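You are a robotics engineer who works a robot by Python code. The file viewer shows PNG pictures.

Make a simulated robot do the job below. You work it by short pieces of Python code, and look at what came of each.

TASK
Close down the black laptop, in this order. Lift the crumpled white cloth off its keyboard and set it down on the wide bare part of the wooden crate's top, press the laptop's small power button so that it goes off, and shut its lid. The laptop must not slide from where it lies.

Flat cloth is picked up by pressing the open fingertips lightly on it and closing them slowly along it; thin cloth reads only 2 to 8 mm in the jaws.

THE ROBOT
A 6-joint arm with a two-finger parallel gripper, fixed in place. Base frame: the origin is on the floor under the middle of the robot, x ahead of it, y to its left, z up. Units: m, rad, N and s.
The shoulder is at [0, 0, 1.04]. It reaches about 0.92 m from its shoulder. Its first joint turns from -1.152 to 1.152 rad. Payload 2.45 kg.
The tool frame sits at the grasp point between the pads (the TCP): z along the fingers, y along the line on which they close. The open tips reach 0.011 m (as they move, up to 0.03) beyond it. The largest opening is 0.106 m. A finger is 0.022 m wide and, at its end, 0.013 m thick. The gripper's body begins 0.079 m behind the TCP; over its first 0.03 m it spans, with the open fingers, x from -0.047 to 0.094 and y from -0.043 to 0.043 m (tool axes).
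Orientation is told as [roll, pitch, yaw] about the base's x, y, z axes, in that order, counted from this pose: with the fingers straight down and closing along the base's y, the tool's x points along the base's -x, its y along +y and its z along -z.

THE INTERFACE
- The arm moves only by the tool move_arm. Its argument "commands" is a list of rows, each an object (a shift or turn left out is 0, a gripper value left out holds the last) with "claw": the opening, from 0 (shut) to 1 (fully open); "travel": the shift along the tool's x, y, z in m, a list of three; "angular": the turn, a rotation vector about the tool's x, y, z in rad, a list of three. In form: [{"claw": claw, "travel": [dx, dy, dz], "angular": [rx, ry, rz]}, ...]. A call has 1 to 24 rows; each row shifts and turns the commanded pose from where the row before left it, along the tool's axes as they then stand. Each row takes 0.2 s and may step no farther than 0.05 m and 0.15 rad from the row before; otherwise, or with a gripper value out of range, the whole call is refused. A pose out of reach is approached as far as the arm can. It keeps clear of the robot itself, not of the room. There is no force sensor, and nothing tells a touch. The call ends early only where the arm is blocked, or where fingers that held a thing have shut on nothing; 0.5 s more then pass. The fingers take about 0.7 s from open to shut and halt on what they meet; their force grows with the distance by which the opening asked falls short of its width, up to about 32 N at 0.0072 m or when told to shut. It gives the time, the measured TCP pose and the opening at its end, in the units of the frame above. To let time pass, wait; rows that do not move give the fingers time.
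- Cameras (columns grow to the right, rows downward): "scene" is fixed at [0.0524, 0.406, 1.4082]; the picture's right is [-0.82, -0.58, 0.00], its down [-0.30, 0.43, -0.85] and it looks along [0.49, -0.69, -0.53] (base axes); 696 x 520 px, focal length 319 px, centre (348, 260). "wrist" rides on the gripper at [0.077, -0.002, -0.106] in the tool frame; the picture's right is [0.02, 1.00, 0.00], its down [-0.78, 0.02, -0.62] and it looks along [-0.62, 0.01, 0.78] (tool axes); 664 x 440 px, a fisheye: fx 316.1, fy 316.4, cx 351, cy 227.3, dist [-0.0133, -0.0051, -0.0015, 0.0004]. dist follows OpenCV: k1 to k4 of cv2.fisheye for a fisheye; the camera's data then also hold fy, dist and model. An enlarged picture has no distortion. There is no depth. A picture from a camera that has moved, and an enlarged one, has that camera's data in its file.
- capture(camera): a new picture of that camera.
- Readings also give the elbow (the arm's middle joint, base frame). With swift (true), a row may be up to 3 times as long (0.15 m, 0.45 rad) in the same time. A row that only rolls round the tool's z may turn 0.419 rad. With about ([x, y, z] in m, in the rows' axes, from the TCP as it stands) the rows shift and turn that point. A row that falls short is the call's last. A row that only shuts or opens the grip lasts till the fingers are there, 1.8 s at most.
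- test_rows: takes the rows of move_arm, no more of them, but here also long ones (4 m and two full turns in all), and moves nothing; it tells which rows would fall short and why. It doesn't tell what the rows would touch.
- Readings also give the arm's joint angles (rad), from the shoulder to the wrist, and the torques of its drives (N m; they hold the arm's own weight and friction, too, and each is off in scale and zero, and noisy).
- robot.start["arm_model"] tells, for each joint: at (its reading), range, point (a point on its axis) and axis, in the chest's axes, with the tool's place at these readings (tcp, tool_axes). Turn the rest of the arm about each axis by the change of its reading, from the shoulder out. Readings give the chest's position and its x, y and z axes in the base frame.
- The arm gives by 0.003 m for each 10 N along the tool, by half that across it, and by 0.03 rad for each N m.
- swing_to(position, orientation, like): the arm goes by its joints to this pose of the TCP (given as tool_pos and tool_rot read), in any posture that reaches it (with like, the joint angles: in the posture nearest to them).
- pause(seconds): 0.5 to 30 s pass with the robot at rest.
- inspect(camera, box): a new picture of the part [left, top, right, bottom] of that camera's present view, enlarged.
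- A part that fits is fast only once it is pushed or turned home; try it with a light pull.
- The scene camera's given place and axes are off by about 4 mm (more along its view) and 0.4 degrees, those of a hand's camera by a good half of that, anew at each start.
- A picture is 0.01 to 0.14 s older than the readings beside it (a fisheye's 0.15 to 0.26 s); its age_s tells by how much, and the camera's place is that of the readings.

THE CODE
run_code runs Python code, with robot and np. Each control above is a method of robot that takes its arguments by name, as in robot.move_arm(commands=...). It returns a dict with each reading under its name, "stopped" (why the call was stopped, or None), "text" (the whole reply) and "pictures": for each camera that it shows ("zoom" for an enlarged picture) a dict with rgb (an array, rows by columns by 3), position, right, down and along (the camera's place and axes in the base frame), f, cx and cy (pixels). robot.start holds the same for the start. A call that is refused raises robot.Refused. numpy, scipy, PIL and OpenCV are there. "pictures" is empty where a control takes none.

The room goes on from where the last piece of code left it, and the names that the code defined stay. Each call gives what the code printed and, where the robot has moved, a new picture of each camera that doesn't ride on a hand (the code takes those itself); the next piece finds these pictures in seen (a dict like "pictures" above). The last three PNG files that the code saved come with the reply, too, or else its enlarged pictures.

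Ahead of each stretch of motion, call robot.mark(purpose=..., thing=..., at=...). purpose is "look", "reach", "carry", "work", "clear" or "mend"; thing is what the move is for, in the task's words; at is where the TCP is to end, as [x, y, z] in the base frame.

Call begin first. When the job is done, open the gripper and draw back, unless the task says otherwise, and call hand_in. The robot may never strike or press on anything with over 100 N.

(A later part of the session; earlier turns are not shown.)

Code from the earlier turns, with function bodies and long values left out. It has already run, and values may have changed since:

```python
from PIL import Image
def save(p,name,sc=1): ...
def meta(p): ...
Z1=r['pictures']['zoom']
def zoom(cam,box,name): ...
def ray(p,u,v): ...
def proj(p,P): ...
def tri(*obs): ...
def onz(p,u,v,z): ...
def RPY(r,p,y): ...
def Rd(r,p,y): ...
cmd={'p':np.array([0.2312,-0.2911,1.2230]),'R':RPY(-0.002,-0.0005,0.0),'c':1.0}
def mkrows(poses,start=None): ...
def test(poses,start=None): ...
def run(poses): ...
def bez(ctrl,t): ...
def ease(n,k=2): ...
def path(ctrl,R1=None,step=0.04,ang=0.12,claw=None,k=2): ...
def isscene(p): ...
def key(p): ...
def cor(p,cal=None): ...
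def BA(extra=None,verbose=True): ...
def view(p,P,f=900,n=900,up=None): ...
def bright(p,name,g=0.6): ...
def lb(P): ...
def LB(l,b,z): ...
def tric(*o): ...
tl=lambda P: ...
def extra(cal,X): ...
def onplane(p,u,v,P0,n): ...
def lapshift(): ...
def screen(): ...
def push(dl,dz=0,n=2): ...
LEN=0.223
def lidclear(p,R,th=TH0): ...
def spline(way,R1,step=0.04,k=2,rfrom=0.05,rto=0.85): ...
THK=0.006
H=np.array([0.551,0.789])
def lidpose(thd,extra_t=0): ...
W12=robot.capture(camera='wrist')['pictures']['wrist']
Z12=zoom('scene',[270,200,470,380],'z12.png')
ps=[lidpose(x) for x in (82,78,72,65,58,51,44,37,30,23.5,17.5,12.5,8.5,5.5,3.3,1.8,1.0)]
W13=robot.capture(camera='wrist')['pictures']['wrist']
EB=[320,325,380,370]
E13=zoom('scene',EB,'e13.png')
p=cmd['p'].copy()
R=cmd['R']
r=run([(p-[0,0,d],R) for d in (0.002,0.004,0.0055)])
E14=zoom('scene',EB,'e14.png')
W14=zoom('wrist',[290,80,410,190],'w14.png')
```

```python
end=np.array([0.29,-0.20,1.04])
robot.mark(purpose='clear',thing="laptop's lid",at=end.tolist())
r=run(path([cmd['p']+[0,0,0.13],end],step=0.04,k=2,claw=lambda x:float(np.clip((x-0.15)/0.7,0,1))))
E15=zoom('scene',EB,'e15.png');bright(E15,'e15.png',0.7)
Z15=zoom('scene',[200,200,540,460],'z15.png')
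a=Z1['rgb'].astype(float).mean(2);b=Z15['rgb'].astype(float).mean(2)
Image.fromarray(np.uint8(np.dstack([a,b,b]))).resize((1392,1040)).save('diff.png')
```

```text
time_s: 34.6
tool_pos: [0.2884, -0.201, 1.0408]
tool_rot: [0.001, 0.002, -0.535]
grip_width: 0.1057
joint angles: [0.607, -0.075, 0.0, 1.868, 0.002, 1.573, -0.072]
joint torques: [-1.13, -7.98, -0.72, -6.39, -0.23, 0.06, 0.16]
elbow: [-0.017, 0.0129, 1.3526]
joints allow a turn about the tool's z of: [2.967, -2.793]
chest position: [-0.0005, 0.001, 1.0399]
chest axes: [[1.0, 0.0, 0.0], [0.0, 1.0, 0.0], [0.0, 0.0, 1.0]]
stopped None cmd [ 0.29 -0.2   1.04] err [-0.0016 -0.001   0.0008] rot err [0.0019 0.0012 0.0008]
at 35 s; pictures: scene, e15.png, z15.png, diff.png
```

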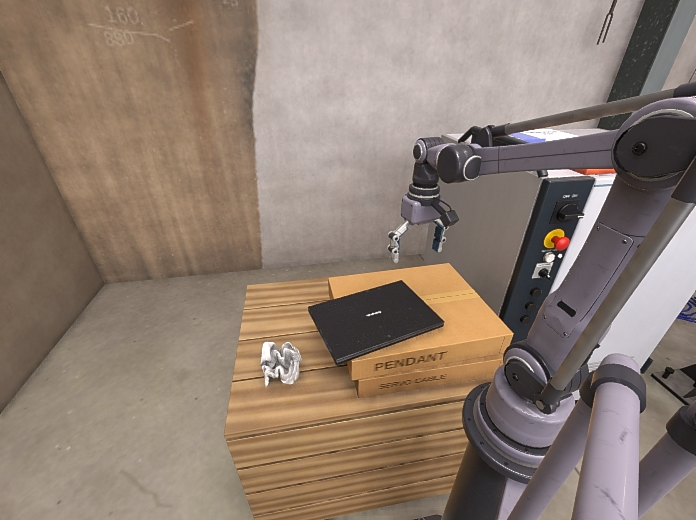

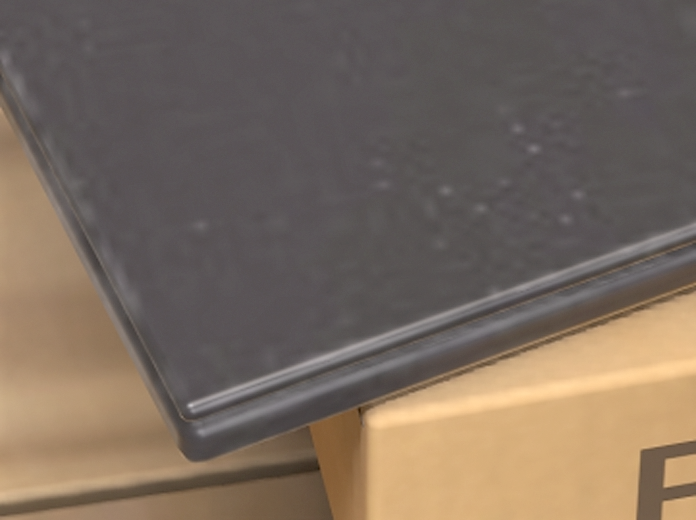

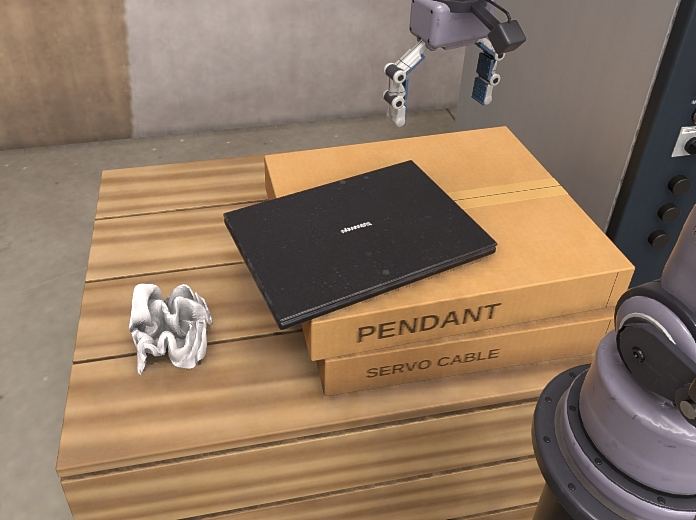

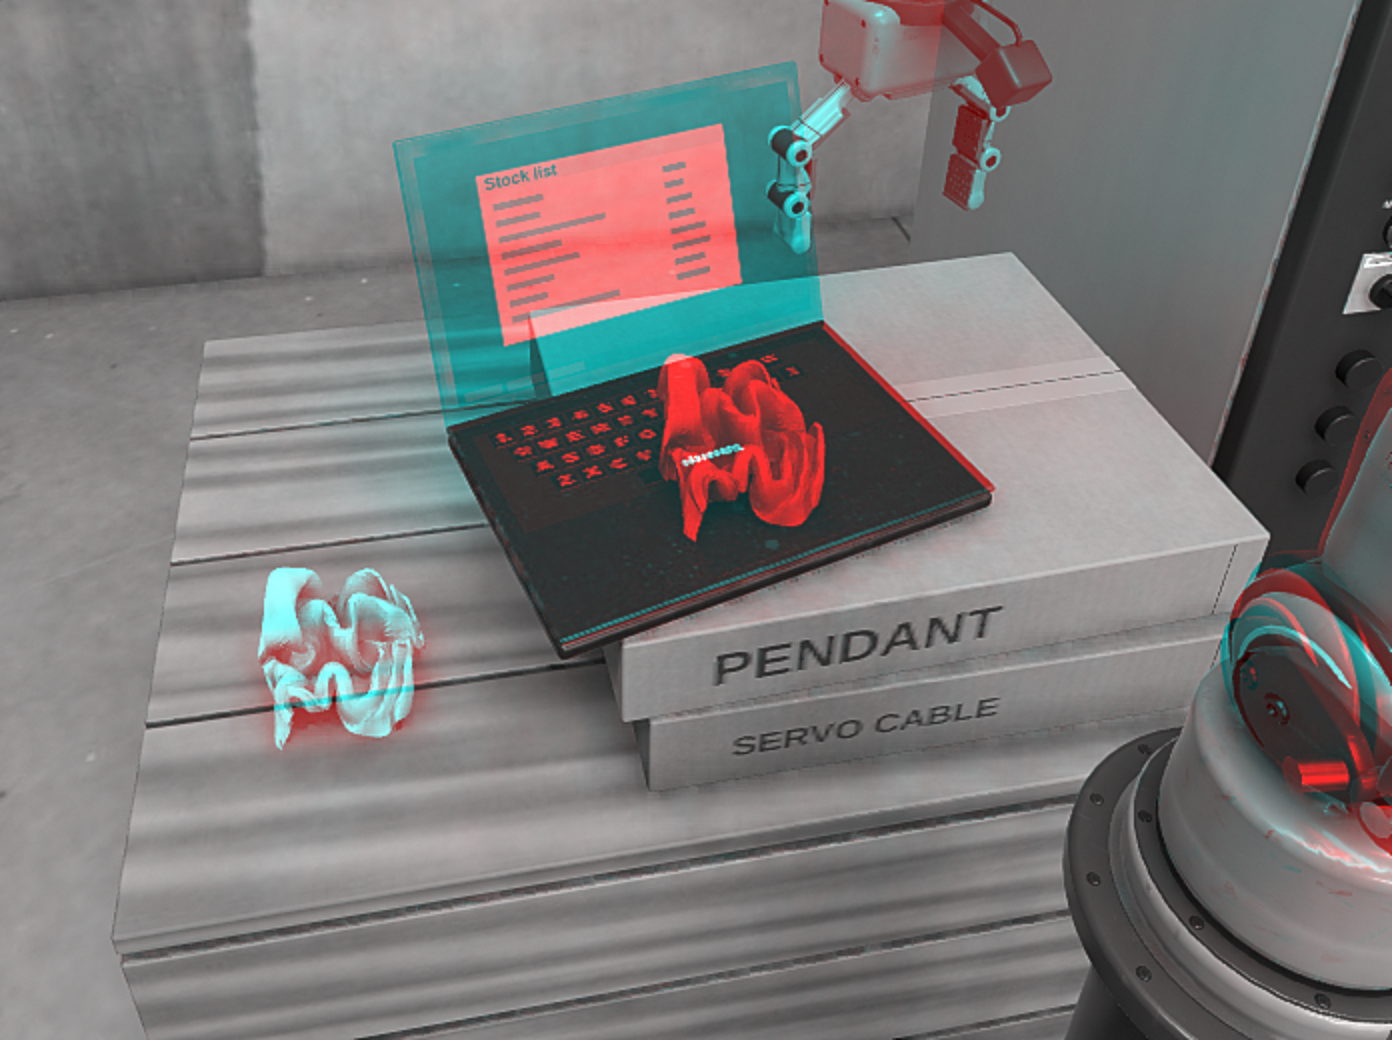

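Request:
hand_in()

```text
Handed in.
```

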